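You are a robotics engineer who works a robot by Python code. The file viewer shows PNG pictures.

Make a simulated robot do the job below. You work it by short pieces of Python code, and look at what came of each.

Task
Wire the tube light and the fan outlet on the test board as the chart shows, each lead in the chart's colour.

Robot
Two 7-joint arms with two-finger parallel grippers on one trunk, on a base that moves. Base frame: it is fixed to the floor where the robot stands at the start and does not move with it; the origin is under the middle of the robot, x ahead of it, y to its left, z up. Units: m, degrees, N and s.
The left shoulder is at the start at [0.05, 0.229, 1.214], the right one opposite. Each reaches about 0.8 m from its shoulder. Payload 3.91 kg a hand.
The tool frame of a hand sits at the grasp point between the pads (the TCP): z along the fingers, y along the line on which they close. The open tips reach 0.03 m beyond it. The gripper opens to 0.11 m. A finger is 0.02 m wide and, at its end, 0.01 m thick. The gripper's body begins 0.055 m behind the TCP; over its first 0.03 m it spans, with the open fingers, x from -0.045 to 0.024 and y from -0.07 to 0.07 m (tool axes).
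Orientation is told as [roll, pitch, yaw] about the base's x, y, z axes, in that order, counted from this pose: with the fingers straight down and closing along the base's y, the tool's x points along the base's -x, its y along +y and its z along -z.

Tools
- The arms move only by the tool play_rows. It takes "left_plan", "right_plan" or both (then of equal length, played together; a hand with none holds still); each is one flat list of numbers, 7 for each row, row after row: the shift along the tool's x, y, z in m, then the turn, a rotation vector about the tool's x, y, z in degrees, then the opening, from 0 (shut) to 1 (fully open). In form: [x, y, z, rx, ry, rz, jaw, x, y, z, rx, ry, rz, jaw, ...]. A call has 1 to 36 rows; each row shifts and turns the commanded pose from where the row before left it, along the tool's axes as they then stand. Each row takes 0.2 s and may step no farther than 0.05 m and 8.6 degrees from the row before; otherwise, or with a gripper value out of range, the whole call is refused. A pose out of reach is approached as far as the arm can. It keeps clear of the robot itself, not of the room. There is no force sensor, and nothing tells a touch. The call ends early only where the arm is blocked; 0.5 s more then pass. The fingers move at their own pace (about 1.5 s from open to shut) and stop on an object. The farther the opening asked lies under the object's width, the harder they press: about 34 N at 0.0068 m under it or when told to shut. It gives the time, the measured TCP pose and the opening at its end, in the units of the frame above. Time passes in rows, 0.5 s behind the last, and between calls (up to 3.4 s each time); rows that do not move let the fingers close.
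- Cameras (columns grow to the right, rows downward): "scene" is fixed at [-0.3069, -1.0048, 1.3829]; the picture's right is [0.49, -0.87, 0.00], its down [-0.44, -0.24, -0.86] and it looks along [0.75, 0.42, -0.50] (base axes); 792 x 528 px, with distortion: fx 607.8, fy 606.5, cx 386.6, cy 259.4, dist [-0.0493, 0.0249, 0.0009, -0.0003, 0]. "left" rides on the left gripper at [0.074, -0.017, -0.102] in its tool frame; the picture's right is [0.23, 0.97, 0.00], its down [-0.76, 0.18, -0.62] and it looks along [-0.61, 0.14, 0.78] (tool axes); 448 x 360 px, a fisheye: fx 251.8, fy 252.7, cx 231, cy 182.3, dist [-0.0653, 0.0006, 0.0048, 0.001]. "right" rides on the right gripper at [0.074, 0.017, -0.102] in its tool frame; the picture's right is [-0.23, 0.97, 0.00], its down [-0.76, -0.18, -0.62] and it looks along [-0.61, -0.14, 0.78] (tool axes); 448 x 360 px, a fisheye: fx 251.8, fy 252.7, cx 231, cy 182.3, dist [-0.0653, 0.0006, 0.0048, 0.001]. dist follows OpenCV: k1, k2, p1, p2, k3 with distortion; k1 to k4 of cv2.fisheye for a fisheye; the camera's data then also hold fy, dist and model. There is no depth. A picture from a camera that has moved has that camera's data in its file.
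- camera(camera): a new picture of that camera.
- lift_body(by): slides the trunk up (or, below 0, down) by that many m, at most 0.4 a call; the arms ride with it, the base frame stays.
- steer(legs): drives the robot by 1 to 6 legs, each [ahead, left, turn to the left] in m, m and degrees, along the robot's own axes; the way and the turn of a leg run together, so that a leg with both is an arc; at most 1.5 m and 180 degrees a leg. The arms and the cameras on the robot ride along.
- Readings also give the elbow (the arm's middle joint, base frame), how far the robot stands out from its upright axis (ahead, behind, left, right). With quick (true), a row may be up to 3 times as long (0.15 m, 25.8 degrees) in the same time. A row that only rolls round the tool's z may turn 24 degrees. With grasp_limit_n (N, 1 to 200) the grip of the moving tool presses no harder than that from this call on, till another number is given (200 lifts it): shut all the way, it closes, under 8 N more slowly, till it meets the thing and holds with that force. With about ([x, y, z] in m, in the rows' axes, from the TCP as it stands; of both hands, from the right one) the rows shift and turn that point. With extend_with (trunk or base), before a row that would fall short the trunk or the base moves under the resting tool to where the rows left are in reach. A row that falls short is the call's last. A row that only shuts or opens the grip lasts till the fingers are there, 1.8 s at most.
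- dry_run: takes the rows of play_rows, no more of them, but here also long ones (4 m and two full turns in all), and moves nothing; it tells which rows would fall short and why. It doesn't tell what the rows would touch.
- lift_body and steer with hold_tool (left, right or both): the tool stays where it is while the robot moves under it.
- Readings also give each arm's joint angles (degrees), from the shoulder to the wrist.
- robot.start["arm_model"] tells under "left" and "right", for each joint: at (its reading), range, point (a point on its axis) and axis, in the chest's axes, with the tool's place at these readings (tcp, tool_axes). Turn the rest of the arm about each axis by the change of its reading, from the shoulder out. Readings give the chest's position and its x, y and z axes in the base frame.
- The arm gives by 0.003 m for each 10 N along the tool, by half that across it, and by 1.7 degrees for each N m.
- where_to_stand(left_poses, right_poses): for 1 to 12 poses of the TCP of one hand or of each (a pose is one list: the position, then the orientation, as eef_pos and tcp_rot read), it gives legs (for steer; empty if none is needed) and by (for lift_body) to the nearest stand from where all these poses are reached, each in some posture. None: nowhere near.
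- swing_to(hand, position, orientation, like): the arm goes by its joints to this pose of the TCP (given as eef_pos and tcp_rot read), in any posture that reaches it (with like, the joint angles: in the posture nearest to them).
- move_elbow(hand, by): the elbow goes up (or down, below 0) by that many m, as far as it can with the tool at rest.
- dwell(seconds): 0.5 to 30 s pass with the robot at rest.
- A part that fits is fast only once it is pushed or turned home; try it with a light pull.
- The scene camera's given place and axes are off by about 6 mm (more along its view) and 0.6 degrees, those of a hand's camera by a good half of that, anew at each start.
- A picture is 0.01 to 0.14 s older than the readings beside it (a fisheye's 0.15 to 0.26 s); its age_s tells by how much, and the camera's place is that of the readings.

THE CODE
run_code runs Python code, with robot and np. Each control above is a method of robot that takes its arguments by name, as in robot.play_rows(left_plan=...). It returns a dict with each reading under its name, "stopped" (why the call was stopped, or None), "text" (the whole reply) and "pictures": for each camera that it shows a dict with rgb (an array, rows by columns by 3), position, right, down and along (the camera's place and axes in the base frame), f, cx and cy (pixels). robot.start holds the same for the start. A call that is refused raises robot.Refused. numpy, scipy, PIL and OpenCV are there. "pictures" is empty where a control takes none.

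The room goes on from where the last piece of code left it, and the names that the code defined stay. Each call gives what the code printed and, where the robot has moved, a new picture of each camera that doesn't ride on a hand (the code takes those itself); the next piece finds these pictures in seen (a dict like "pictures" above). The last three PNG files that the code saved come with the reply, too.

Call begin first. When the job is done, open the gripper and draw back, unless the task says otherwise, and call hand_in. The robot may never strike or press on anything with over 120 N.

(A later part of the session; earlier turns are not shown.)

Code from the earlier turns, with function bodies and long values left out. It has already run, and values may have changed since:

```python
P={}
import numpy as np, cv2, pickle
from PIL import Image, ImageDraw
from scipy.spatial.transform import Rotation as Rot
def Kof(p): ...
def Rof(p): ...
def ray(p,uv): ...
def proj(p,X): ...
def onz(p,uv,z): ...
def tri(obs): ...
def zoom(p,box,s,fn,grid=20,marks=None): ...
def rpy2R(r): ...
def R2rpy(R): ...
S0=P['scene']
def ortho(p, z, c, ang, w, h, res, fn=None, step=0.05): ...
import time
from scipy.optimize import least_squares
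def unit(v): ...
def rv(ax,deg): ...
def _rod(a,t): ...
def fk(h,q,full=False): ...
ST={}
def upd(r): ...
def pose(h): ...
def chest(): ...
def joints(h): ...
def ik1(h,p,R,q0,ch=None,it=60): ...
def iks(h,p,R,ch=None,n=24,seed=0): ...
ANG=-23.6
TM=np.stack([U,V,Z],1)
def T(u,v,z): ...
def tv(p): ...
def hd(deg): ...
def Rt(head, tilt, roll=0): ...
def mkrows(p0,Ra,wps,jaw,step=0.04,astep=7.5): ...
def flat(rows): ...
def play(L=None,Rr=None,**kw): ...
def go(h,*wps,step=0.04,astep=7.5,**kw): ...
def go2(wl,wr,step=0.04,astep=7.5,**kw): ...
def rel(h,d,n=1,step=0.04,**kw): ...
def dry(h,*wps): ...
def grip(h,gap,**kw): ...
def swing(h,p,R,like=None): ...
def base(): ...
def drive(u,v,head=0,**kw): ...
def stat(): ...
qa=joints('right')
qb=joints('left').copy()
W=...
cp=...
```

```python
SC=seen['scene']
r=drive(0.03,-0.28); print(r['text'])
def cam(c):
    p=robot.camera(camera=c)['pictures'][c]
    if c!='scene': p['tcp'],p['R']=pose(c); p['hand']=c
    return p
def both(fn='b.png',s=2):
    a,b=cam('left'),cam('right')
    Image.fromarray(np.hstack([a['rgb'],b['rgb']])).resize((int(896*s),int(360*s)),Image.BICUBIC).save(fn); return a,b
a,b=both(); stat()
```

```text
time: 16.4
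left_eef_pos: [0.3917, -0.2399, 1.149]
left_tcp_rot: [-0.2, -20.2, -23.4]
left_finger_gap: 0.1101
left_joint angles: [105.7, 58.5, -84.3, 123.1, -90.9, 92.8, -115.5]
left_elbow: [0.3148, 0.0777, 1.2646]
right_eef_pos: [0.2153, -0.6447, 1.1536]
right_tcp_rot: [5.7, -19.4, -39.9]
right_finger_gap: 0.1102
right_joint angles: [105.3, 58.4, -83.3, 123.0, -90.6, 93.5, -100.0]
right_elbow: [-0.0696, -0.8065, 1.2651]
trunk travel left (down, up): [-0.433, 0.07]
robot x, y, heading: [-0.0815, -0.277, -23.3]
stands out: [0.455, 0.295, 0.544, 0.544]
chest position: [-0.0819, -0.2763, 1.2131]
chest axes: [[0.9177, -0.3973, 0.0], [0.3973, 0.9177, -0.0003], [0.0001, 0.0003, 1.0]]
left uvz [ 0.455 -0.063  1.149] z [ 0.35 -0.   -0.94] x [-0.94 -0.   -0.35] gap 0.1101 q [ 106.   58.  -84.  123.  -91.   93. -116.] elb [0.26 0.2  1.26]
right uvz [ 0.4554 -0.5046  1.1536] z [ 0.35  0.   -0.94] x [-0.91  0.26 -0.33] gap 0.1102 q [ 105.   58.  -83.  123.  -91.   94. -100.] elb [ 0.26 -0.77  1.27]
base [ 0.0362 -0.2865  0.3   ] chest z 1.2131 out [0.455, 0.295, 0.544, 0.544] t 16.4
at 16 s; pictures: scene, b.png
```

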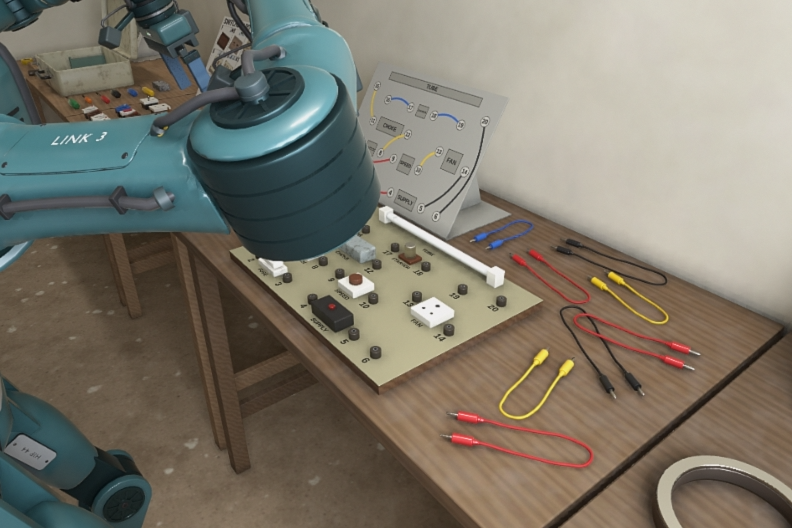

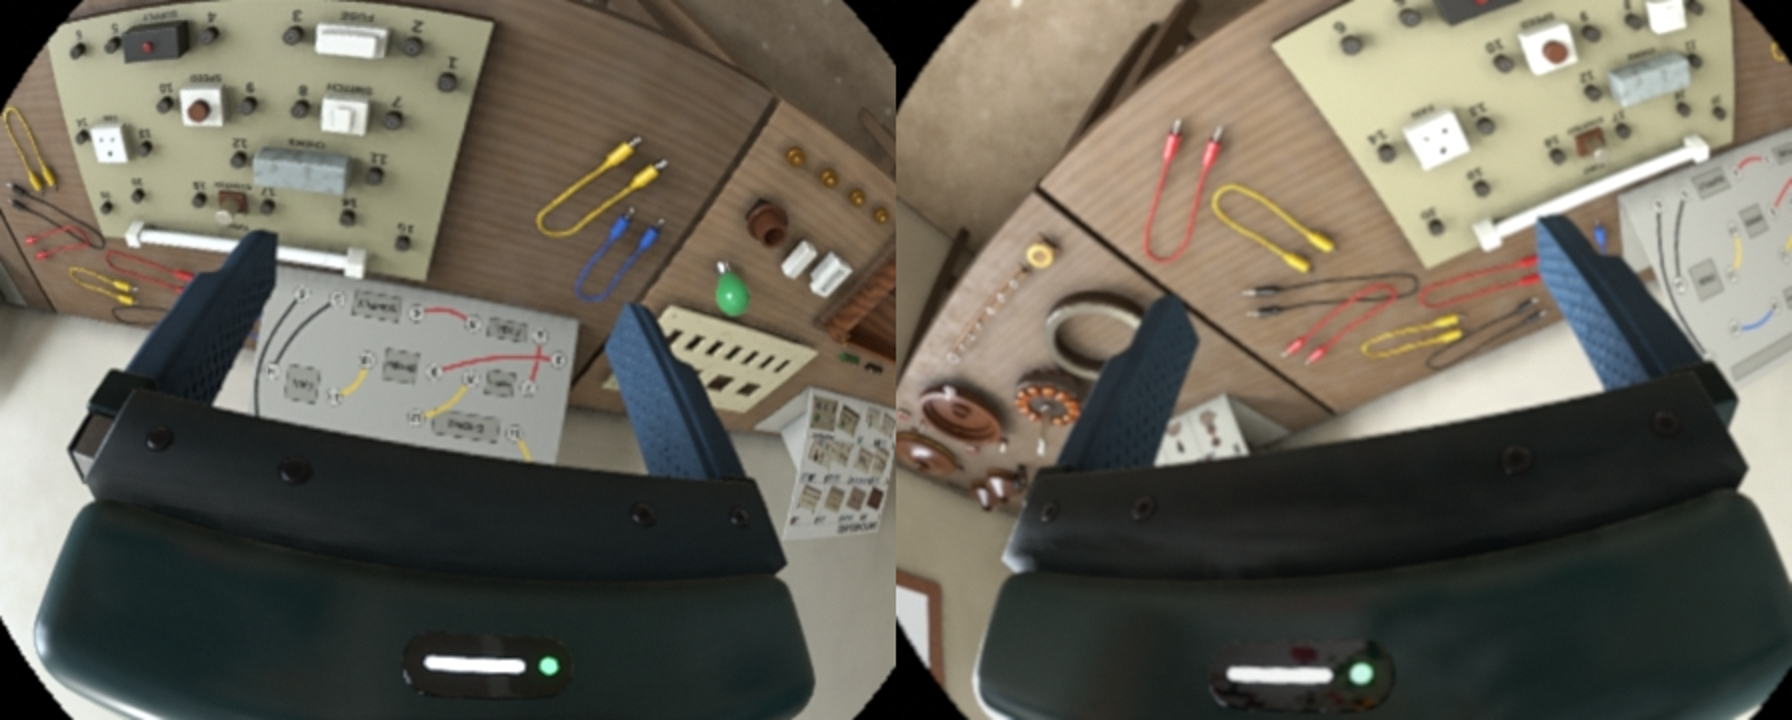

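```python
wl=[(T(0.40,-0.15,1.08),Rt(180,25,180))]
wr=[(T(0.45,-0.40,1.12),Rt(90,60,0))]
print(dry('left',*wl)); print(dry('right',*wr))
go2(wl,wr)
a,b=both(); stat()
```

```text
every row is in reach
right hand would fall short: row 2, 3 (row 2: joint 7 at its end (1 is at the shoulder); short by 0.003 m and 3.0 degrees; another posture of the arm reaches the last pose; with extend_with the robot looks for a place from which the rows are in reach)
time: 19.1
left_eef_pos: [0.3064, -0.2991, 1.0805]
left_tcp_rot: [0.1, 24.9, -23.3]
left_finger_gap: 0.1101
left_joint angles: [95.0, 37.2, -88.9, 103.7, -61.8, 102.5, -110.0]
left_elbow: [0.3606, -0.0321, 1.234]
right_eef_pos: [0.2402, -0.5838, 1.1315]
right_tcp_rot: [16.2, -46.4, 17.5]
right_finger_gap: 0.1102
right_joint angles: [66.0, 67.5, -53.3, 126.5, -83.0, 58.5, -172.4]
right_elbow: [-0.1194, -0.8138, 1.1695]
right hand out of reach, approached as far as the arm can: row 10 (row 10: joint 7 at its end (1 is at the shoulder); short by 0.003 m and 3.0 degrees)
left joints allow a turn a
left uvz [ 0.4005 -0.1514  1.0805] z [-0.42 -0.   -0.91] x [-0.91 -0.    0.42] gap 0.1101 q [  95.   37.  -89.  104.  -62.  102. -110.] elb [0.34 0.11 1.23]
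right uvz [ 0.4538 -0.4388  1.1315] z [ 0.34  0.67 -0.66] x [-0.52 -0.45 -0.72] gap 0.1102 q [  66.   68.  -53.  126.  -83.   58. -172.] elb [ 0.22 -0.79  1.17]
base [ 0.0362 -0.2865  0.3   ] chest z 1.2129 out [0.499, 0.295, 0.459, 0.579] t 19.1
at 19 s; pictures: scene, b.png
```

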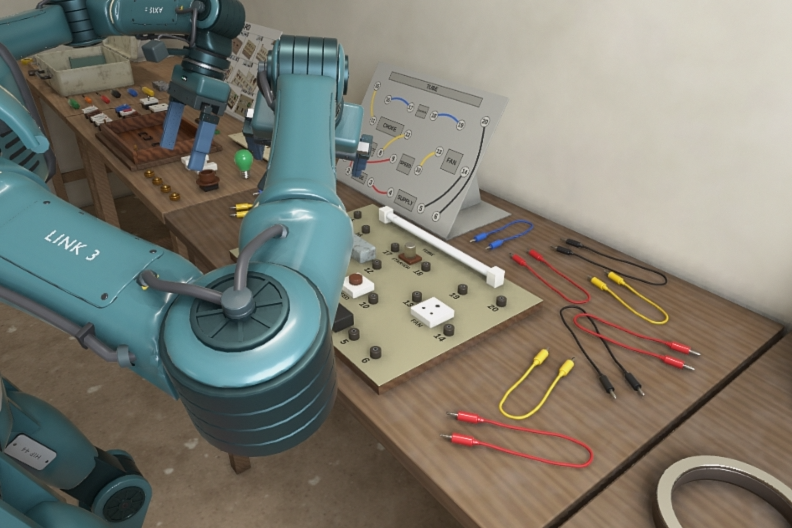

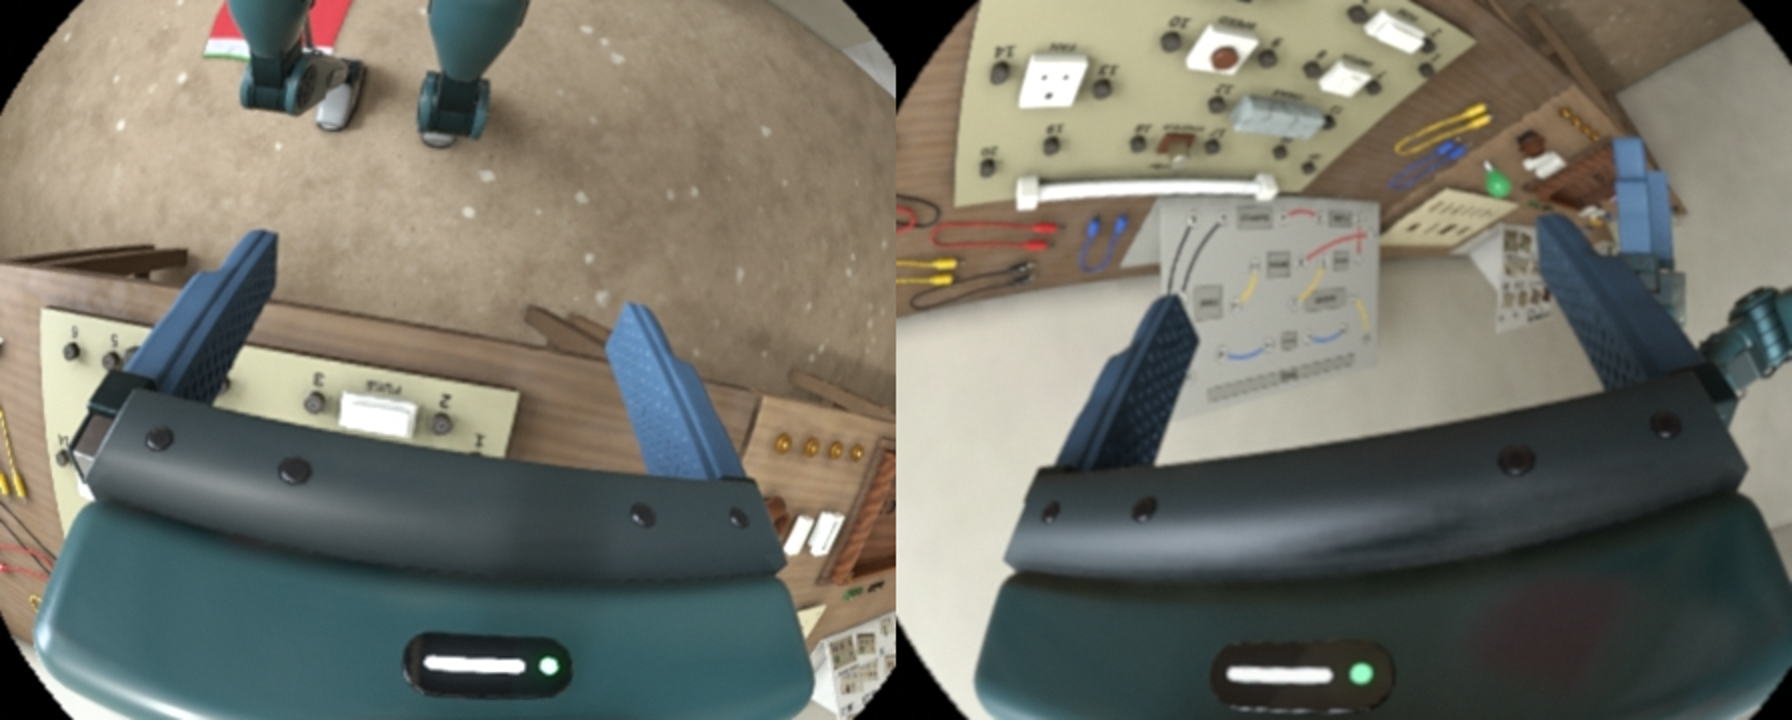

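```python
sc=seen['scene']
print('red',tv(onz(a,[(103,27),(166,25)],0)))
print('toes',tv(onz(a,[(167,65),(218,74)],0.02)))
X,e=tri([(a,(147,46)),(sc,(124,500))]); print('right knee outer',tv(X),e)
print('edge',tv(onz(a,[(30,136),(200,162),(370,196)],0.79)))
for p in (a,b,P['left'],P['right']):
    if 'tcp' in p: print(p['R'].T@(p['position']-p['tcp']), (p['R'].T@Rof(p)).T.ravel())
wl=[(T(0.42,-0.2,1.10),Rt(180,75,180))]
print(dry('left',*wl))
```

```text
red [[-0.0514 -0.8416  0.    ]
 [-0.0773 -0.4806  0.    ]]
toes [[ 0.1453 -0.4129  0.02  ]
 [ 0.1482 -0.1628  0.02  ]]
right knee outer [ 0.1932 -0.3468  0.6207] [array([ 4.9, -9.4]), array([19. , -3.3])]
edge [[ 0.4539 -0.5342  0.79  ]
 [ 0.4481 -0.1658  0.79  ]
 [ 0.4467  0.191   0.79  ]]
[ 0.0733 -0.0175 -0.1034] [ 0.2255  0.9743 -0.0007 -0.7621  0.1759 -0.6231 -0.6069  0.1411  0.7821]
[ 0.0751  0.0163 -0.1018] [-0.2279  0.9737 -0.0021 -0.7613 -0.1796 -0.6231 -0.607  -0.1404  0.7822]
left hand would fall short: row 2 (row 2: joint 6 at its end (1 is at the shoulder); short by 0.008 m and 7.0 degrees; no clear posture reaches the last pose from here; it does with the base 0.1 m ahead and 0.0 to the left; it does with the tool turned by [-4.0, 2.0, 14.0] degrees about the base axes; with extend_with the robot looks for a place from which the rows are in reach)
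at 19 s; pictures: scene
```

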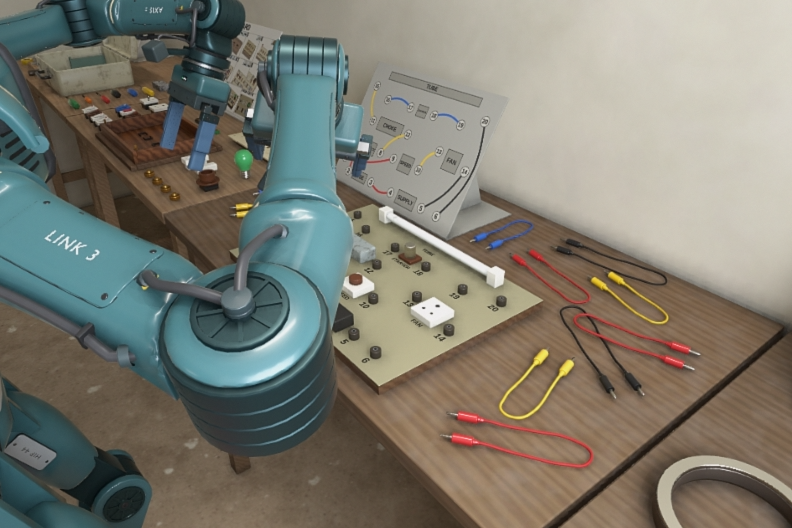

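```python
go('left',(T(0.42,-0.2,1.10),Rt(180,60,180)))
a=cam('left'); zoom(a,(0,0,448,260),3,'l.png'); stat()
```

```text
left uvz [ 0.4209 -0.2008  1.101 ] z [-0.87  0.   -0.5 ] x [-0.5  -0.    0.87] gap 0.1101 q [  99.   16. -110.   70.  -28.  115. -124.] elb [0.38 0.01 1.26]
right uvz [ 0.4535 -0.4384  1.1316] z [ 0.34  0.67 -0.66] x [-0.52 -0.46 -0.72] gap 0.1102 q [  66.   67.  -54.  127.  -83.   58. -172.] elb [ 0.21 -0.79  1.17]
base [ 0.0363 -0.2866  0.3   ] chest z 1.2169 out [0.603, 0.295, 0.37, 0.578] t 20.6
at 21 s; pictures: scene, l.png
```

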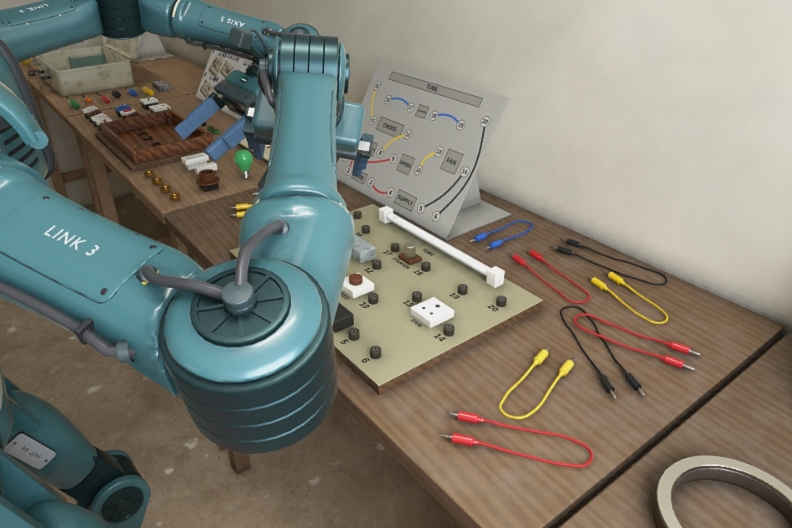

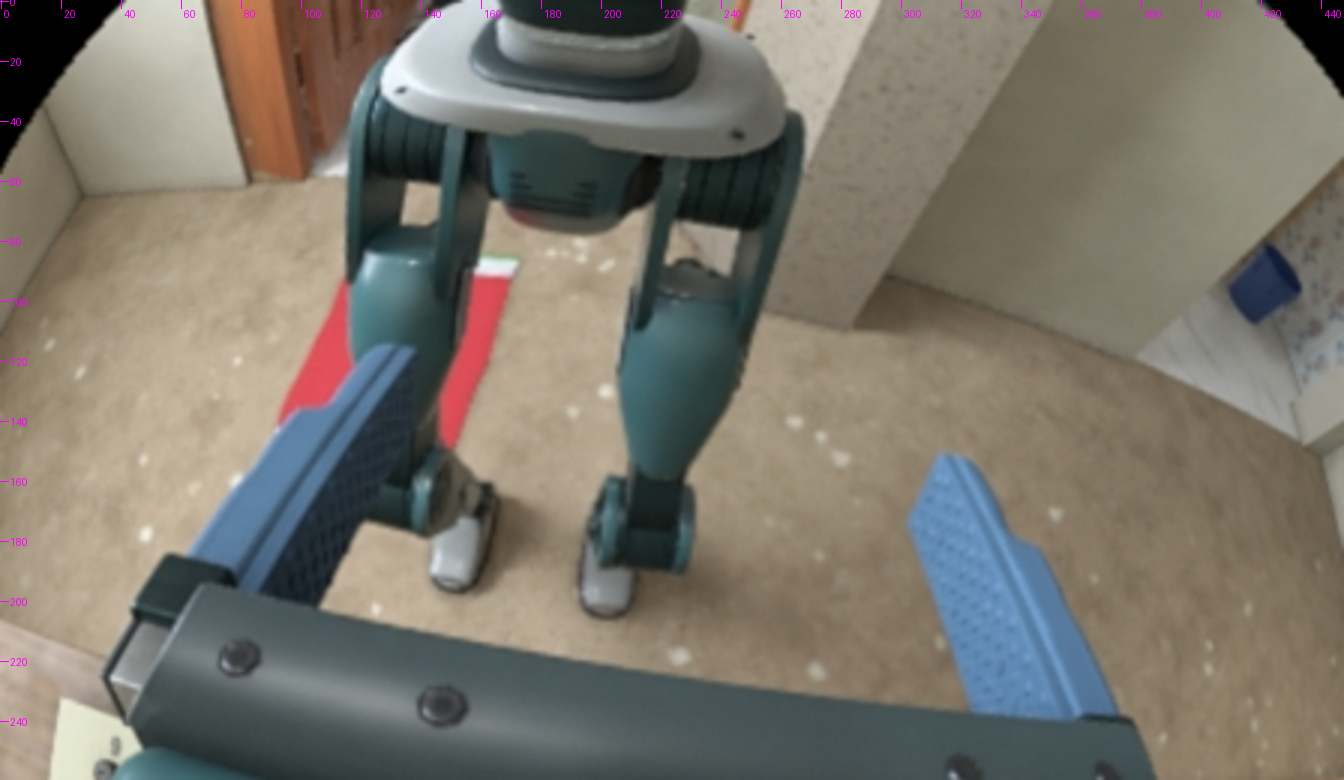

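```python
go2([(T(0.45,-0.10,1.08),Rt(0,0))],[(T(0.45,-0.46,1.08),Rt(0,0))])
drive(0.17,-0.28)
go2([(T(0.58,-0.14,0.93),Rt(0,0))],[(T(0.58,-0.43,0.93),Rt(0,0))])
VW=[]
a,b=both(); VW+=[a,b]; stat()
```

```text
left uvz [ 0.5775 -0.1383  0.9308] z [-0.  0. -1.] x [-1. -0.  0.] gap 0.1101 q [ 101.   34. -122.  110.  -90.   63. -106.] elb [0.48 0.11 1.26]
right uvz [ 0.5814 -0.432   0.9336] z [ 0.   -0.01 -1.  ] x [-1. -0. -0.] gap 0.1102 q [  70.   43.  -84.  111. -106.   89. -112.] elb [ 0.45 -0.7   1.13]
base [ 0.169  -0.2797  0.5   ] chest z 1.2147 out [0.455, 0.295, 0.459, 0.485] t 26.0
at 26 s; pictures: scene, b.png
```

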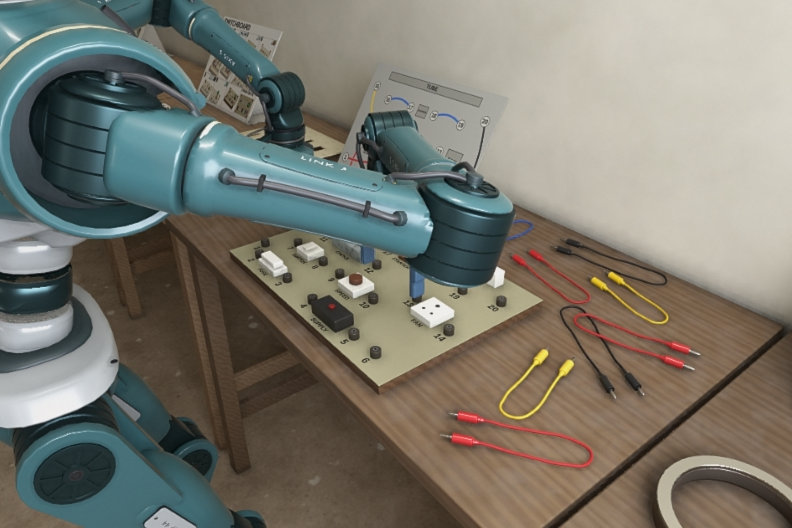

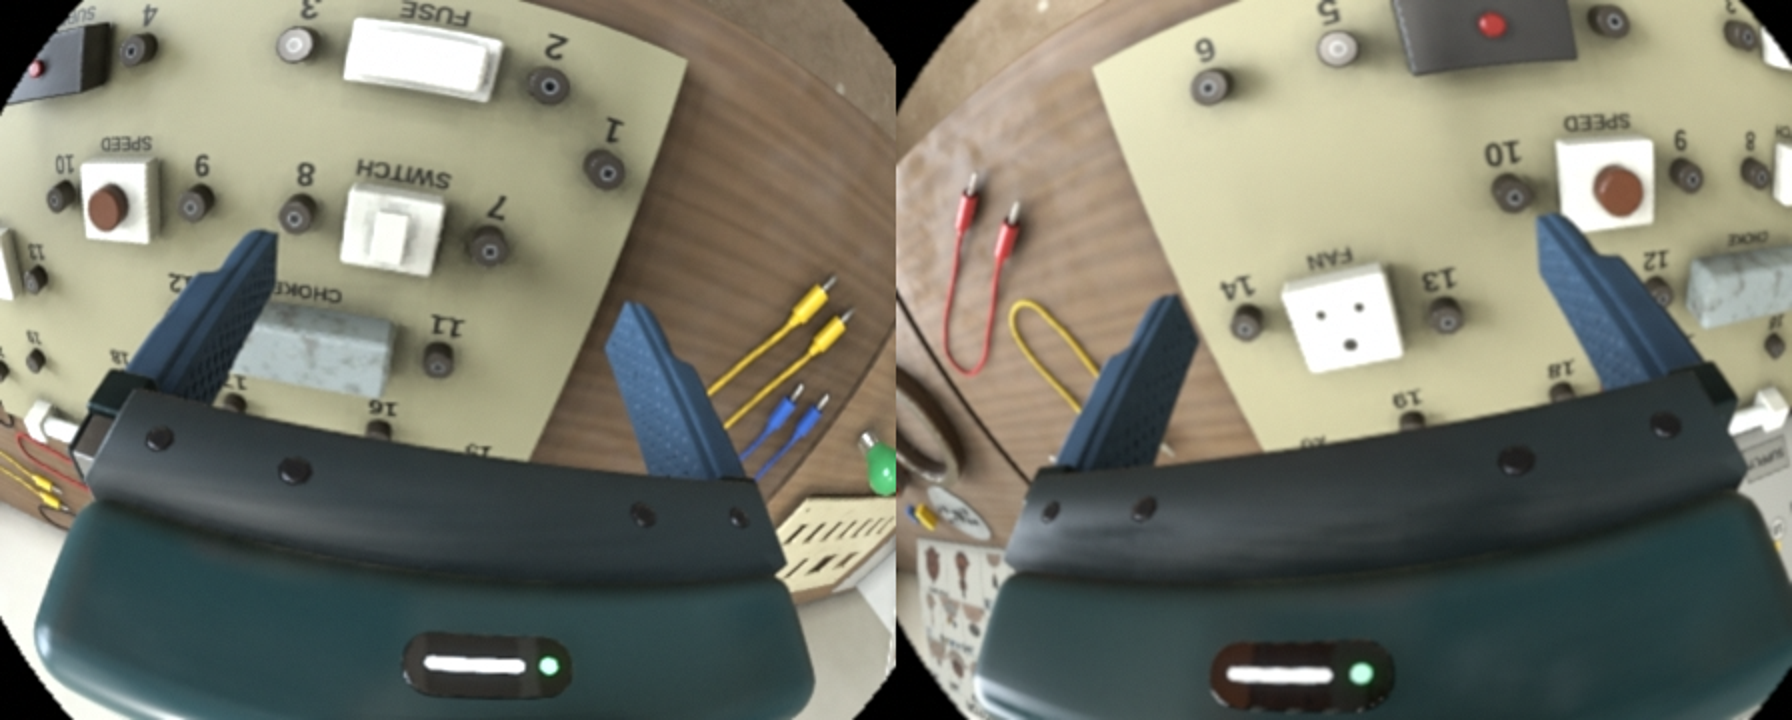

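```python
poses=[((0.66,-0.14,0.93),(0,0),(0.66,-0.43,0.93),(0,0)),
((0.76,-0.14,0.93),(0,0),(0.76,-0.43,0.93),(0,0)),
((0.72,-0.17,0.90),(0,30),(0.72,-0.42,0.90),(0,30)),
((0.62,-0.16,0.89),(0,35),(0.62,-0.42,0.89),(0,35)),
((0.58,-0.13,0.90),(-45,30),(0.58,-0.44,0.90),(45,30)),
((0.70,-0.13,0.91),(-55,25),(0.70,-0.44,0.91),(55,25)),
((0.66,-0.10,0.92),(40,10),(0.66,-0.48,0.92),(-40,10)),
((0.62,-0.26,0.92),(-20,5),(0.62,-0.56,0.95),(40,20)),
((0.76,-0.26,0.92),(-20,5),(0.74,-0.56,0.95),(40,20)),
((0.74,0.0,0.95),(-40,20),(0.76,-0.30,0.92),(20,5)),
((0.62,0.0,0.95),(-40,20),(0.62,-0.30,0.92),(20,5)),
]
for pl,ol,pr,orr in poses:
    ok=go2([(T(*pl),Rt(*ol))],[(T(*pr),Rt(*orr))])
    if not ok: break
    robot.dwell(seconds=0.5)
    r=upd(robot.dwell(seconds=0.5))
    VW+=[cam('left'),cam('right')]
print(len(VW)); stat()
pickle.dump(VW,open('vw.pkl','wb'))
ims=[v['rgb'][:250] for v in VW]
while len(ims)%4: ims.append(ims[0]*0)
Image.fromarray(np.vstack([np.hstack(ims[i:i+4]) for i in range(0,len(ims),4)])).save('m.png')
for v in VW: print(v['hand'], v['R'].T@(v['position']-v['tcp']), np.degrees(Rot.from_matrix((v['R'].T@Rof(v))@(VW[0 if v['hand']=='left' else 1]['R'].T@Rof(VW[0 if v['hand']=='left' else 1])).T).as_rotvec()).round(2))
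```

```text
time: 39.6
left_eef_pos: [0.5622, -0.3867, 0.9049]
left_tcp_rot: [0.0, -26.3, -76.2]
left_finger_gap: 0.1101
left_joint angles: [96.8, 39.6, -127.8, 99.1, -94.3, 30.1, -171.8]
left_elbow: [0.482, -0.06, 1.2435]
right_eef_pos: [0.4335, -0.6679, 0.907]
right_tcp_rot: [0.2, -26.3, 29.1]
right_finger_gap: 0.1102
right_joint angles: [92.7, 44.7, -121.9, 100.9, -97.1, 34.0, -173.6]
right_elbow: [0.1308, -0.8356, 1.2259]
right hand out of reach, approached as far as the arm can: row 3 (row 3: joint 7 at its end (1 is at the shoulder); short by 0.005 m and 0.0 degrees)
left joints allow a turn about t
12
left uvz [ 0.67   -0.1293  0.9049] z [ 0.27 -0.35 -0.9 ] x [-0.54  0.71 -0.44] gap 0.1101 q [  97.   40. -128.   99.  -94.   30. -172.] elb [0.47 0.14 1.24]
right uvz [ 0.6646 -0.4385  0.907 ] z [ 0.27  0.35 -0.9 ] x [-0.54 -0.71 -0.44] gap 0.1102 q [  93.   45. -122.  101.  -97.   34. -174.] elb [ 0.45 -0.71  1.23]
base [ 0.169  -0.2797  0.5   ] chest z 1.2271 out [0.565, 0.295, 0.489, 0.508] t 39.6
left [ 0.0723 -0.0182 -0.1007] [0. 0. 0.]
right [ 0.0739  0.0167 -0.1014] [0. 0. 0.]
left [ 0.0717 -0.0178 -0.1011] [ 0.17  0.06 -0.09]
right [ 0.0726  0.0144 -0.1025] [ 0.08 -0.08  0.09]
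left [ 0.0732 -0.016  -0.1007] [ 0.04  0.17 -0.12]
right [ 0.0736  0.0166 -0.1023] [-0.09 -0.06  0.02]
left [ 0.0734 -0.0181 -0.0992] [-0.09  0.17 -0.15]
right [ 0.0721  0.0178 -0.1019] [ 0.23 -0.05  0.02]
left [ 0.0725 -0.0176 -0.0997] [-0.05 -0.01 -0.15]
right [ 0.0739  0.0154 -0.1014] [ 0.11  0.02 -0.07]
left [ 0.0721 -0.0171 -0.1004] [-0.02  0.17 -0.1 ]
right [ 0.073   0.0166 -0.1036] [-0.07 -0.05 -0.  ]
at 40 s; pictures: scene, m.png
```

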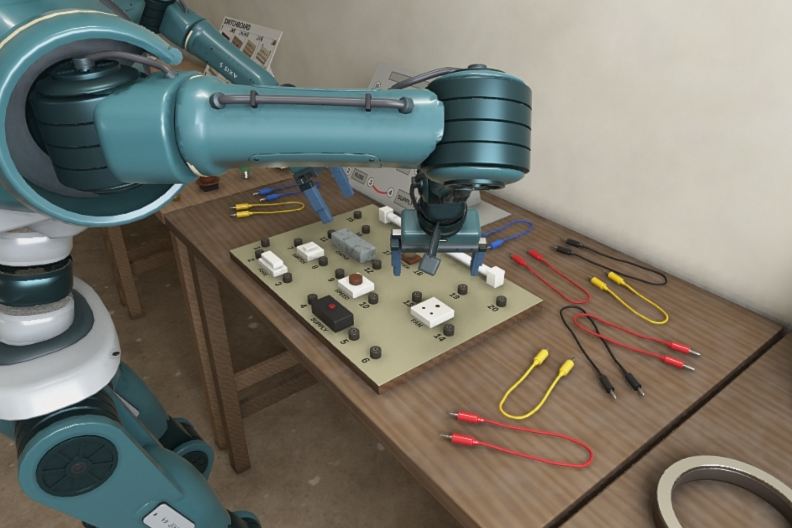

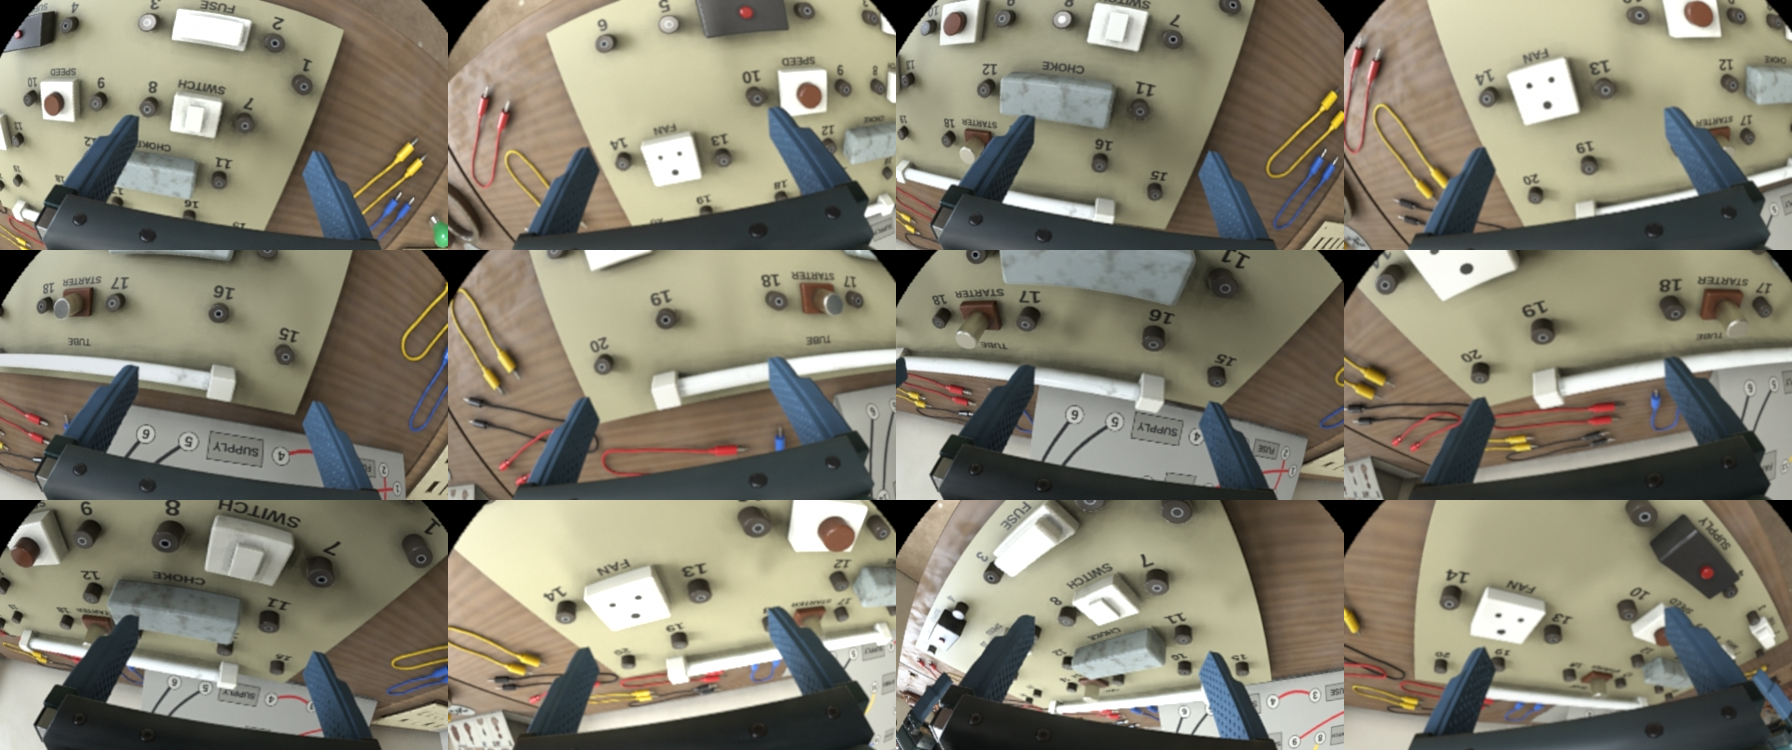

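```python
poses=[((0.66,-0.10,0.92),(40,10),(0.66,-0.48,0.92),(-40,10)),
((0.62,-0.26,0.92),(0,5),(0.62,-0.58,0.95),(20,20)),
((0.76,-0.26,0.92),(0,5),(0.74,-0.58,0.95),(20,20)),
((0.74,0.02,0.95),(-20,20),(0.76,-0.30,0.92),(0,5)),
((0.62,0.02,0.95),(-20,20),(0.62,-0.30,0.92),(0,5)),
((0.54,-0.12,0.91),(0,10),(0.54,-0.42,0.91),(0,10)),
((0.56,-0.14,0.90),(50,15),(0.56,-0.42,0.90),(-50,15)),
]
for pl,ol,pr,orr in poses:
    ok=go2([(T(*pl),Rt(*ol))],[(T(*pr),Rt(*orr))])
    if not ok: break
    r=upd(robot.dwell(seconds=0.5))
    VW+=[cam('left'),cam('right')]
print(len(VW)); stat()
pickle.dump(VW,open('vw.pkl','wb'))
ob={}
def add(n,i,uv): ob.setdefault(n,[]).append((VW[i],uv))
for n,uv in {4:(136,50),3:(296,45),2:(549,87),1:(606,173),10:(58,198),9:(196,205),8:(296,215),7:(489,247),11:(439,362),13:(35,280)}.items(): add(n,0,(uv[0]/2-.25,uv[1]/2-.25))
for n,uv in {6:(1211,88),5:(1337,48),4:(1612,20),10:(1514,195),9:(1688,177),14:(1246,325),13:(1447,317),12:(1659,294)}.items(): add(n,1,((uv[0]-896)/2-.25,uv[1]/2-.25))
for n,uv in {18:(44,305),17:(116,302),16:(218,313),15:(285,356)}.items(): add(n,4,(uv[0],uv[1]-250))
for n,uv in {20:(601,365),19:(666,319),18:(777,300),17:(856,299)}.items(): add(n,5,(uv[0]-448,uv[1]-250))
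for n in ob:
    if len(ob[n])>1: X,e=tri(ob[n]); print(n,tv(X),e)
```

```text
26
left uvz [ 0.5602 -0.1358  0.8991] z [ 0.16  0.19 -0.97] x [-0.62 -0.74 -0.25] gap 0.1101 q [  80.   35. -105.  116. -118.   86.  -44.] elb [0.48 0.11 1.16]
right uvz [ 0.5573 -0.4178  0.9028] z [ 0.16 -0.2  -0.97] x [-0.62  0.74 -0.26] gap 0.1102 q [  92.   31. -118.  117. -111.   76.  -38.] elb [ 0.5  -0.65  1.22]
base [ 0.169  -0.2797  0.5   ] chest z 1.2151 out [0.451, 0.295, 0.455, 0.44] t 57.2
4 [ 0.5147 -0.305   0.8284] [array([ 0.5, -5. ]), array([1.2, 5.2])]
10 [ 0.5948 -0.3632  0.8279] [array([ 0.5, -3.9]), array([1.1, 4.6])]
9 [ 0.5939 -0.2639  0.827 ] [array([ 0.7, -4.6]), array([0.9, 4.2])]
13 [ 0.6552 -0.4028  0.8255] [array([ 0.4, -3. ]), array([0.8, 3.7])]
18 [ 0.7301 -0.337   0.8249] [array([ 0.5, -4.1]), array([1. , 4.8])]
17 [ 0.7286 -0.2463  0.8261] [array([ 0.8, -4.7]), array([0.7, 4.2])]
at 57 s; pictures: scene
```

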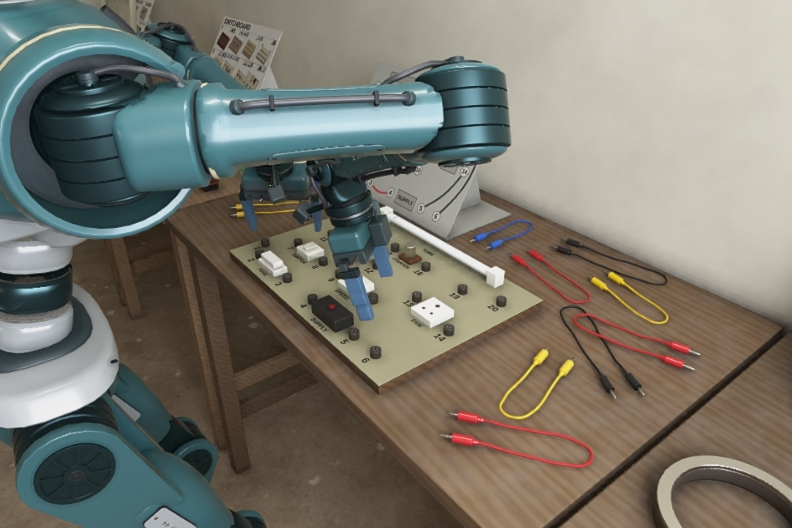

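```python
SK0={n:np.mean([onz(p,uv,0.826) for p,uv in ob[n]],0) for n in ob}
for n in sorted(SK0): print(n,tv(SK0[n]))
tiles=[]
for i,n in [(0,2),(0,7),(1,6),(4,16),(5,19),(8,7),(8,8),(9,13),(6,16),(7,19),(10,2),(11,10)]:
    uv=proj(VW[i],SK0[n]); tiles.append(np.array(zoom(VW[i],(round(uv[0])-25,round(uv[1])-25,round(uv[0])+25,round(uv[1])+25),6,None,10,[uv])))
Image.fromarray(np.vstack([np.hstack(tiles[:6]),np.hstack(tiles[6:])])).save('m.png')
```

```text
1 [ 0.5482 -0.0828  0.826 ]
2 [ 0.5186 -0.1177  0.826 ]
3 [ 0.5194 -0.2225  0.826 ]
4 [ 0.5148 -0.3054  0.826 ]
5 [ 0.5115 -0.4252  0.826 ]
6 [ 0.5129 -0.4798  0.826 ]
7 [ 0.5966 -0.1229  0.826 ]
8 [ 0.5981 -0.212   0.826 ]
9 [ 0.5944 -0.2649  0.826 ]
10 [ 0.5957 -0.365   0.826 ]
11 [ 0.666  -0.1314  0.826 ]
12 [ 0.6584 -0.2793  0.826 ]
13 [ 0.6549 -0.4038  0.826 ]
14 [ 0.6319 -0.5034  0.826 ]
15 [ 0.7565 -0.0907  0.826 ]
16 [ 0.7324 -0.1557  0.826 ]
17 [ 0.7286 -0.2468  0.826 ]
18 [ 0.7298 -0.3373  0.826 ]
19 [ 0.7272 -0.4331  0.826 ]
20 [ 0.7519 -0.5     0.826 ]
at 57 s; pictures: m.png
```

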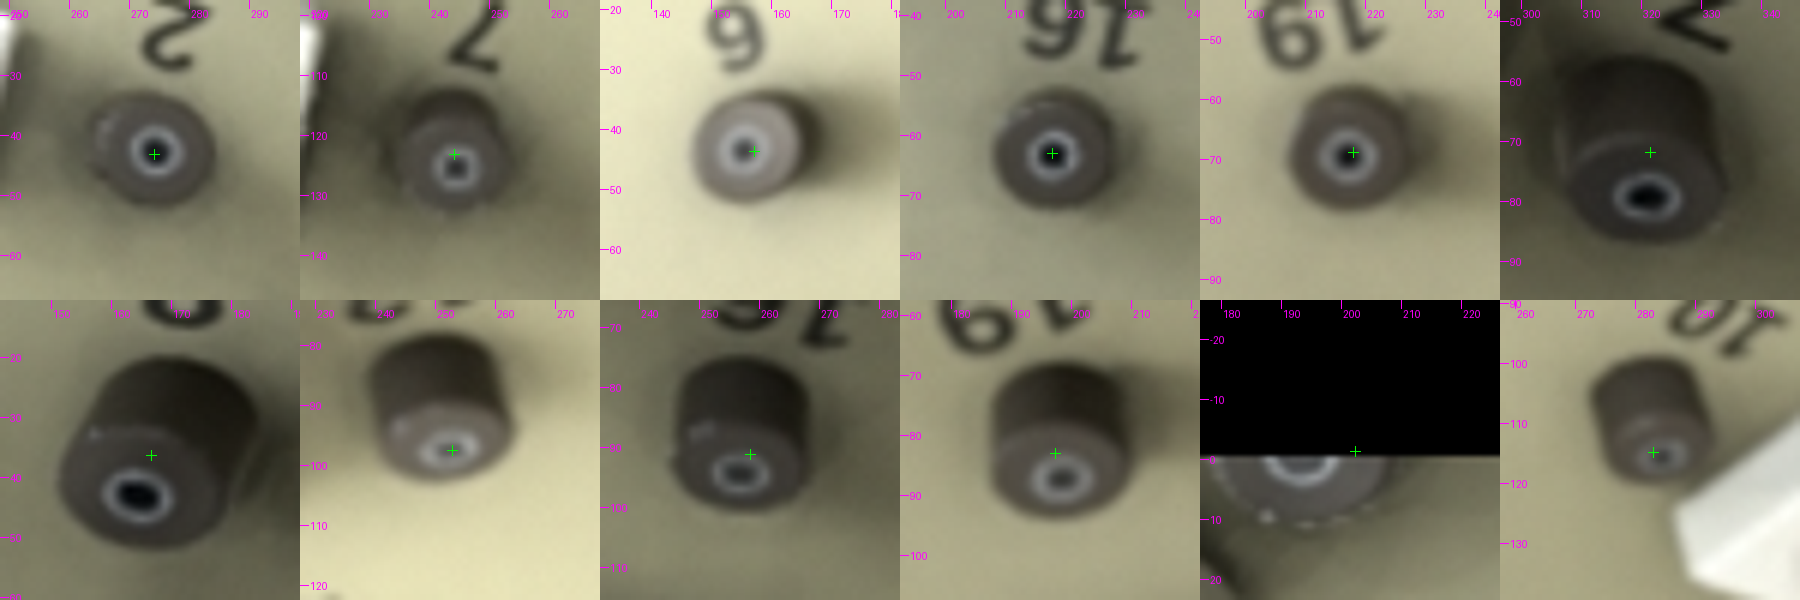

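```python
lib4=r'''
from scipy import ndimage as ndi
def gray(p): return p['rgb'].astype(np.float32).mean(2)
def _peak(c):
    j,i=np.unravel_index(np.argmax(c),c.shape)
    if 0<i<c.shape[1]-1 and 0<j<c.shape[0]-1:
        dx=.5*(c[j,i-1]-c[j,i+1])/(c[j,i-1]-2*c[j,i]+c[j,i+1]-1e-9); dy=.5*(c[j-1,i]-c[j+1,i])/(c[j-1,i]-2*c[j,i]+c[j+1,i]-1e-9)
        return np.array([i+dx,j+dy]),c[j,i]
    return np.array([i,j],float),-1
def patch(g,c,half,s):
    k=np.arange(-half*s,half*s+1)/s
    X,Y=np.meshgrid(k+c[0],k+c[1])
    return cv2.remap(g,X.astype(np.float32),Y.astype(np.float32),cv2.INTER_CUBIC,borderMode=cv2.BORDER_REPLICATE)
def jac(p,X):
    return np.stack([(proj(p,X+e*1e-3)-proj(p,X-e*1e-3))/2e-3 for e in np.eye(3)],1)
def det_sock(p,X,srch=9,sil=True):
    c=proj(p,X); H,W=p['rgb'].shape[:2]
    if not(6<c[0]<W-6 and 6<c[1]<H-6): return None
    J=jac(p,X); g=gray(p); sc=np.linalg.svd(J[:,:2])[1]; s=4; sc1=1
    Ai=np.linalg.inv(J[:,:2])
    if sil:
        half=int(sc[0]*0.011+np.abs(J[:,2]).max()*0.014)+1
        k=np.arange(-half*2,half*2+1)/2; G=np.dstack(np.meshgrid(k,k))
        rr=np.min([np.linalg.norm((G+J[:,2]*dz)@Ai.T,axis=2) for dz in np.linspace(0,0.014,8)],0)
        t=ndi.gaussian_filter((rr>0.008).astype(np.float32),2); m=(rr<0.0115).astype(np.float32)
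        cc=cv2.matchTemplate(np.log(patch(g,c,half+srch,2)+20),t,cv2.TM_CCOEFF_NORMED,mask=m); cc[~np.isfinite(cc)]=-1
        pk,sc1=_peak(cc); c=c+pk/2-srch; srch=3
    half=int(sc[0]*0.006)+1
    k=np.arange(-half*s,half*s+1)/s; G=np.dstack(np.meshgrid(k,k)); rr=np.linalg.norm(G@Ai.T,axis=2)
    t=np.where(rr<0.0021,-1.0,np.where(rr<0.0034,1.0,0)).astype(np.float32); t=ndi.gaussian_filter(t,0.8*s)
    m=(rr<0.0055).astype(np.float32)
    cc=cv2.matchTemplate(patch(g,c,half+srch,s),t,cv2.TM_CCOEFF_NORMED,mask=m); cc[~np.isfinite(cc)]=-1
    pk,sc2=_peak(cc)
    return c+pk/s-srch,sc1,sc2,sc[1]*0.0034
'''
open('lib.py','a').write(lib4); exec(lib4)
SK={n:SK0[n]*[1,1,0]+[0,0,0.8275] for n in SK0}
OBS=[]
for i,v in enumerate(VW):
    for n in SK:
        d=det_sock(v,SK[n])
        if d and d[1]>0.6 and d[2]>0.75 and d[3]>1.5: OBS.append((i,n,d[0],d[2],d[3]))
print(len(OBS),np.bincount([o[1] for o in OBS]),np.bincount([o[0] for o in OBS]))
def moved(p,dt,dr):
    R=Rof(p); q=dict(p); q['position']=p['position']+R@dt; R2=R@Rot.from_rotvec(dr).as_matrix()
    q['right'],q['down'],q['along']=R2.T; return q
def ba(VW,OBS,SK,sp=0.0006,sr=0.0015):
    nv=len(VW); ns=sorted(SK)
    def unpack(x):
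        m={'left':x[:6],'right':x[6:12]}; S={n:x[12+3*k:15+3*k] for k,n in enumerate(ns)}; dv=x[12+3*len(ns):].reshape(nv,6); return m,S,dv
    by={}
    for o in OBS: by.setdefault(o[0],[]).append(o)
    def f(x,split=False):
        m,S,dv=unpack(x); r=[]
        for i in sorted(by):
            v=VW[i]; d=m[v['hand']]+dv[i]; q=moved(v,d[:3],d[3:])
            r.append((proj(q,[S[o[1]] for o in by[i]])-np.array([o[2] for o in by[i]])).ravel()/0.25)
        r=np.concatenate(r)
        if split: return r*0.25,[o for i in sorted(by) for o in by[i]]
        zz=np.array([S[n][2] for n in ns])
        return np.r_[r,(dv/np.r_[[sp]*3,[sr]*3]).ravel(),x[:12]/np.tile([.005]*3+[.01]*3,2),(zz-zz.mean())/0.0001]
    x0=np.r_[np.zeros(12),np.concatenate([SK[n] for n in ns]),np.zeros(nv*6)]
    s=least_squares(f,x0,x_scale=1e-3,loss='soft_l1',f_scale=2.0,max_nfev=25)
    return unpack(s.x),f(s.x,True)
t=time.time()
(m,S,dv),(res,oo)=ba(VW,OBS,SK)
print(time.time()-t,m); res=res.reshape(-1,2); print('res',np.median(np.abs(res),0),np.sort(np.linalg.norm(res,axis=1))[-15:].round(1))
print('dv std',dv.std(0))
for n in sorted(S): print(n,tv(S[n]))
```

```text
72 [0 5 2 2 3 2 1 4 6 3 8 3 2 2 5 3 6 5 5 5] [3 3 1 5 4 3 2 3 2 1 1 3 5 2 5 1 4 1 1 4 1 5 3 4 3 2]
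14.079505205154419 {'left': array([ 0.0023,  0.0008, -0.0043,  0.0009,  0.0049,  0.005 ]), 'right': array([ 0.0015,  0.0024,  0.0026, -0.0072, -0.0013,  0.0021])}
res [0.0409 0.0373] [0.1 0.1 0.1 0.1 0.1 0.1 0.1 0.1 0.1 0.1 0.1 0.2 0.2 0.2 0.3]
dv std [0.0004 0.0004 0.0003 0.0005 0.0006 0.0003]
1 [ 0.5439 -0.08    0.8309]
2 [ 0.5143 -0.1152  0.8309]
3 [ 0.5149 -0.2201  0.8309]
4 [ 0.5156 -0.3049  0.8309]
5 [ 0.5163 -0.4246  0.8309]
6 [ 0.5167 -0.4798  0.8309]
7 [ 0.5942 -0.1197  0.8309]
8 [ 0.595  -0.2095  0.831 ]
9 [ 0.5953 -0.2643  0.8309]
10 [ 0.5962 -0.3641  0.8309]
11 [ 0.6642 -0.129   0.8309]
12 [ 0.6654 -0.2785  0.8309]
13 [ 0.6567 -0.4033  0.8309]
14 [ 0.6375 -0.504   0.8309]
15 [ 0.7537 -0.0886  0.8309]
16 [ 0.7294 -0.1535  0.8309]
17 [ 0.7304 -0.2483  0.8309]
18 [ 0.7313 -0.3381  0.8309]
19 [ 0.7321 -0.4331  0.831 ]
20 [ 0.7619 -0.4685  0.8309]
at 57 s; pictures: none, as the robot has not moved
```

```python
S[20]=T(0.7575,-0.498,0.831)
VC=[moved(v,(m[v['hand']]+dv[i])[:3],(m[v['hand']]+dv[i])[3:]) for i,v in enumerate(VW)]
OBS=[]
for i,v in enumerate(VC):
    for n in S:
        d=det_sock(v,S[n],srch=4,sil=False)
        if d and d[2]>0.62 and d[3]>1.5: OBS.append((i,n,d[0],d[2],d[3]))
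print(len(OBS),np.bincount([o[1] for o in OBS]),np.bincount([o[0] for o in OBS]))
(m,S,dv),(res,oo)=ba(VW,OBS,S)
res=res.reshape(-1,2); e=np.linalg.norm(res,axis=1); print(np.sort(e)[-15:].round(1))
OBS=[o for o,ee in zip(oo,e) if ee<0.6]
(m,S,dv),(res,oo)=ba(VW,OBS,S,0.0007,0.0015)
print(m); res=res.reshape(-1,2); print('res',res.std(0),len(res))
print('dv std',dv.std(0))
for n in sorted(S): print(n,tv(S[n]))
VC=[moved(v,(m[v['hand']]+dv[i])[:3],(m[v['hand']]+dv[i])[3:]) for i,v in enumerate(VW)]
for h in('left','right'):
    d=np.array([v['R'].T@(v['position']-v['tcp']) for v in VC if v['hand']==h]); d0=np.array([v['R'].T@(v['position']-v['tcp']) for v in VW if v['hand']==h])
    print(h,d.mean(0),d.std(0),d0.mean(0),d0.std(0))
    rr=Rot.from_matrix([v['R'].T@Rof(v) for v in VC if v['hand']==h]); print((rr*rr.mean().inv()).as_rotvec().std(0))
    rr=Rot.from_matrix([v['R'].T@Rof(v) for v in VW if v['hand']==h]); print((rr*rr.mean().inv()).as_rotvec().std(0))
```

```text
139 [ 0  7  4  4  5  4  3 10  8 10  8 10  7  9  7  7  9 10  7  7  3] [ 7  8  7  8  4  4  4  5  5  5  4  4  6  5 10  1  6  4  3  6  2  8  6  7  7  3]
[0.2 0.2 0.2 0.2 0.2 0.2 0.2 0.2 0.2 0.2 0.2 0.2 0.2 0.2 0.3]
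{'left': array([ 0.0023,  0.0009, -0.0047,  0.0006,  0.0047,  0.0054]), 'right': array([ 0.0012,  0.0029,  0.0027, -0.0049, -0.0013,  0.0026])}
res [0.0787 0.074 ] 139
dv std [0.0005 0.0005 0.0005 0.0005 0.0006 0.0006]
1 [ 0.5439 -0.0799  0.8311]
2 [ 0.5141 -0.1151  0.8311]
3 [ 0.515  -0.2201  0.8311]
4 [ 0.5157 -0.305   0.8311]
5 [ 0.5167 -0.4248  0.8311]
6 [ 0.5172 -0.4799  0.8311]
7 [ 0.5942 -0.1196  0.8311]
8 [ 0.5949 -0.2095  0.8311]
9 [ 0.5953 -0.2645  0.8311]
10 [ 0.5962 -0.3643  0.8311]
11 [ 0.6642 -0.1291  0.8311]
12 [ 0.6654 -0.279   0.831 ]
13 [ 0.6566 -0.4039  0.831 ]
14 [ 0.6373 -0.504   0.8311]
15 [ 0.7537 -0.0886  0.8311]
16 [ 0.7293 -0.1536  0.8311]
17 [ 0.7302 -0.2484  0.831 ]
18 [ 0.731  -0.3383  0.8311]
19 [ 0.7317 -0.4333  0.8311]
20 [ 0.7571 -0.4981  0.8311]
left [ 0.0754 -0.0153 -0.1049] [0.0004 0.0009 0.0006] [ 0.0727 -0.017  -0.1007] [0.0006 0.0009 0.0007]
[0.0015 0.0012 0.0012]
[0.0016 0.0013 0.0013]
right [ 0.0698  0.0169 -0.1021] [0.0007 0.0006 0.0006] [ 0.0739  0.0166 -0.1024] [0.001  0.001  0.0008]
[0.0016 0.001  0.0014]
[0.0017 0.0009 0.0015]
at 57 s; pictures: none, as the robot has not moved
```

```python
SK=S; MNT=m
CAMT={}
for h in('left','right'):
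    CAMT[h]=(np.mean([v['R'].T@(v['position']-v['tcp']) for v in VC if v['hand']==h],0),Rot.from_matrix([v['R'].T@Rof(v) for v in VC if v['hand']==h]).mean().as_matrix())
pickle.dump((SK,MNT,CAMT),open('cal.pkl','wb'))
def samp(p,X):
    uv=proj(p,X).astype(np.float32); return cv2.remap(gray(p),uv[...,0],uv[...,1],cv2.INTER_CUBIC)
def sweep(vs,u0,u1,v0,v1,zs,res=0.0007):
    uu,vv=np.meshgrid(np.arange(u0,u1,res),np.arange(v0,v1,res)); out=[]
    for z in zs:
        X=np.dstack([uu,vv,uu*0+z])@TM.T
        im=[samp(VC[i],X) for i in vs]; im=[ndi.gaussian_filter(a,1)-ndi.gaussian_filter(a,8) for a in im]
        out.append(np.mean([np.corrcoef(im[i].ravel(),im[j].ravel())[0,1] for i in range(len(im)) for j in range(i)]))
    k=np.argmax(out); return zs[k],out[k]
zs=np.arange(0.785,0.83,0.0002)
print('board',sweep([0,2,8,10,22],0.562,0.58,-0.135,-0.105,zs),sweep([1,3,9,11,23],0.62,0.64,-0.42,-0.39,zs))
print('table',sweep([0,2,12,20],0.54,0.62,-0.03,0.03,zs),sweep([1,3,15,13],0.53,0.6,-0.61,-0.57,zs))
def mosaic(vs,z,c,w,h,res,fn):
    ims=np.array([np.array(ortho(VC[i],z,c,ANG,w,h,res,step=0)) for i in vs]); return ims
tl=[np.array(ortho(VC[i],0.816,T(*c,0),ANG,0.28,0.2,0.0005,step=0)) for i,c in [(22,(0.56,-0.15)),(23,(0.56,-0.40)),(2,(0.65,-0.17)),(3,(0.65,-0.42)),(16,(0.76,-0.22)),(19,(0.76,-0.36))]]
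Image.fromarray(np.vstack([np.hstack(tl[4:6]),np.hstack(tl[2:4]),np.hstack(tl[0:2])])).save('m.png')
```

```text
board (np.float64(0.8187999999999963), np.float64(0.9827314442137072)) (np.float64(0.8185999999999963), np.float64(0.975616592131962))
table (np.float64(0.7997999999999984), np.float64(0.6251457267488202)) (np.float64(0.8025999999999981), np.float64(0.44156788084312576))
at 57 s; pictures: m.png
```

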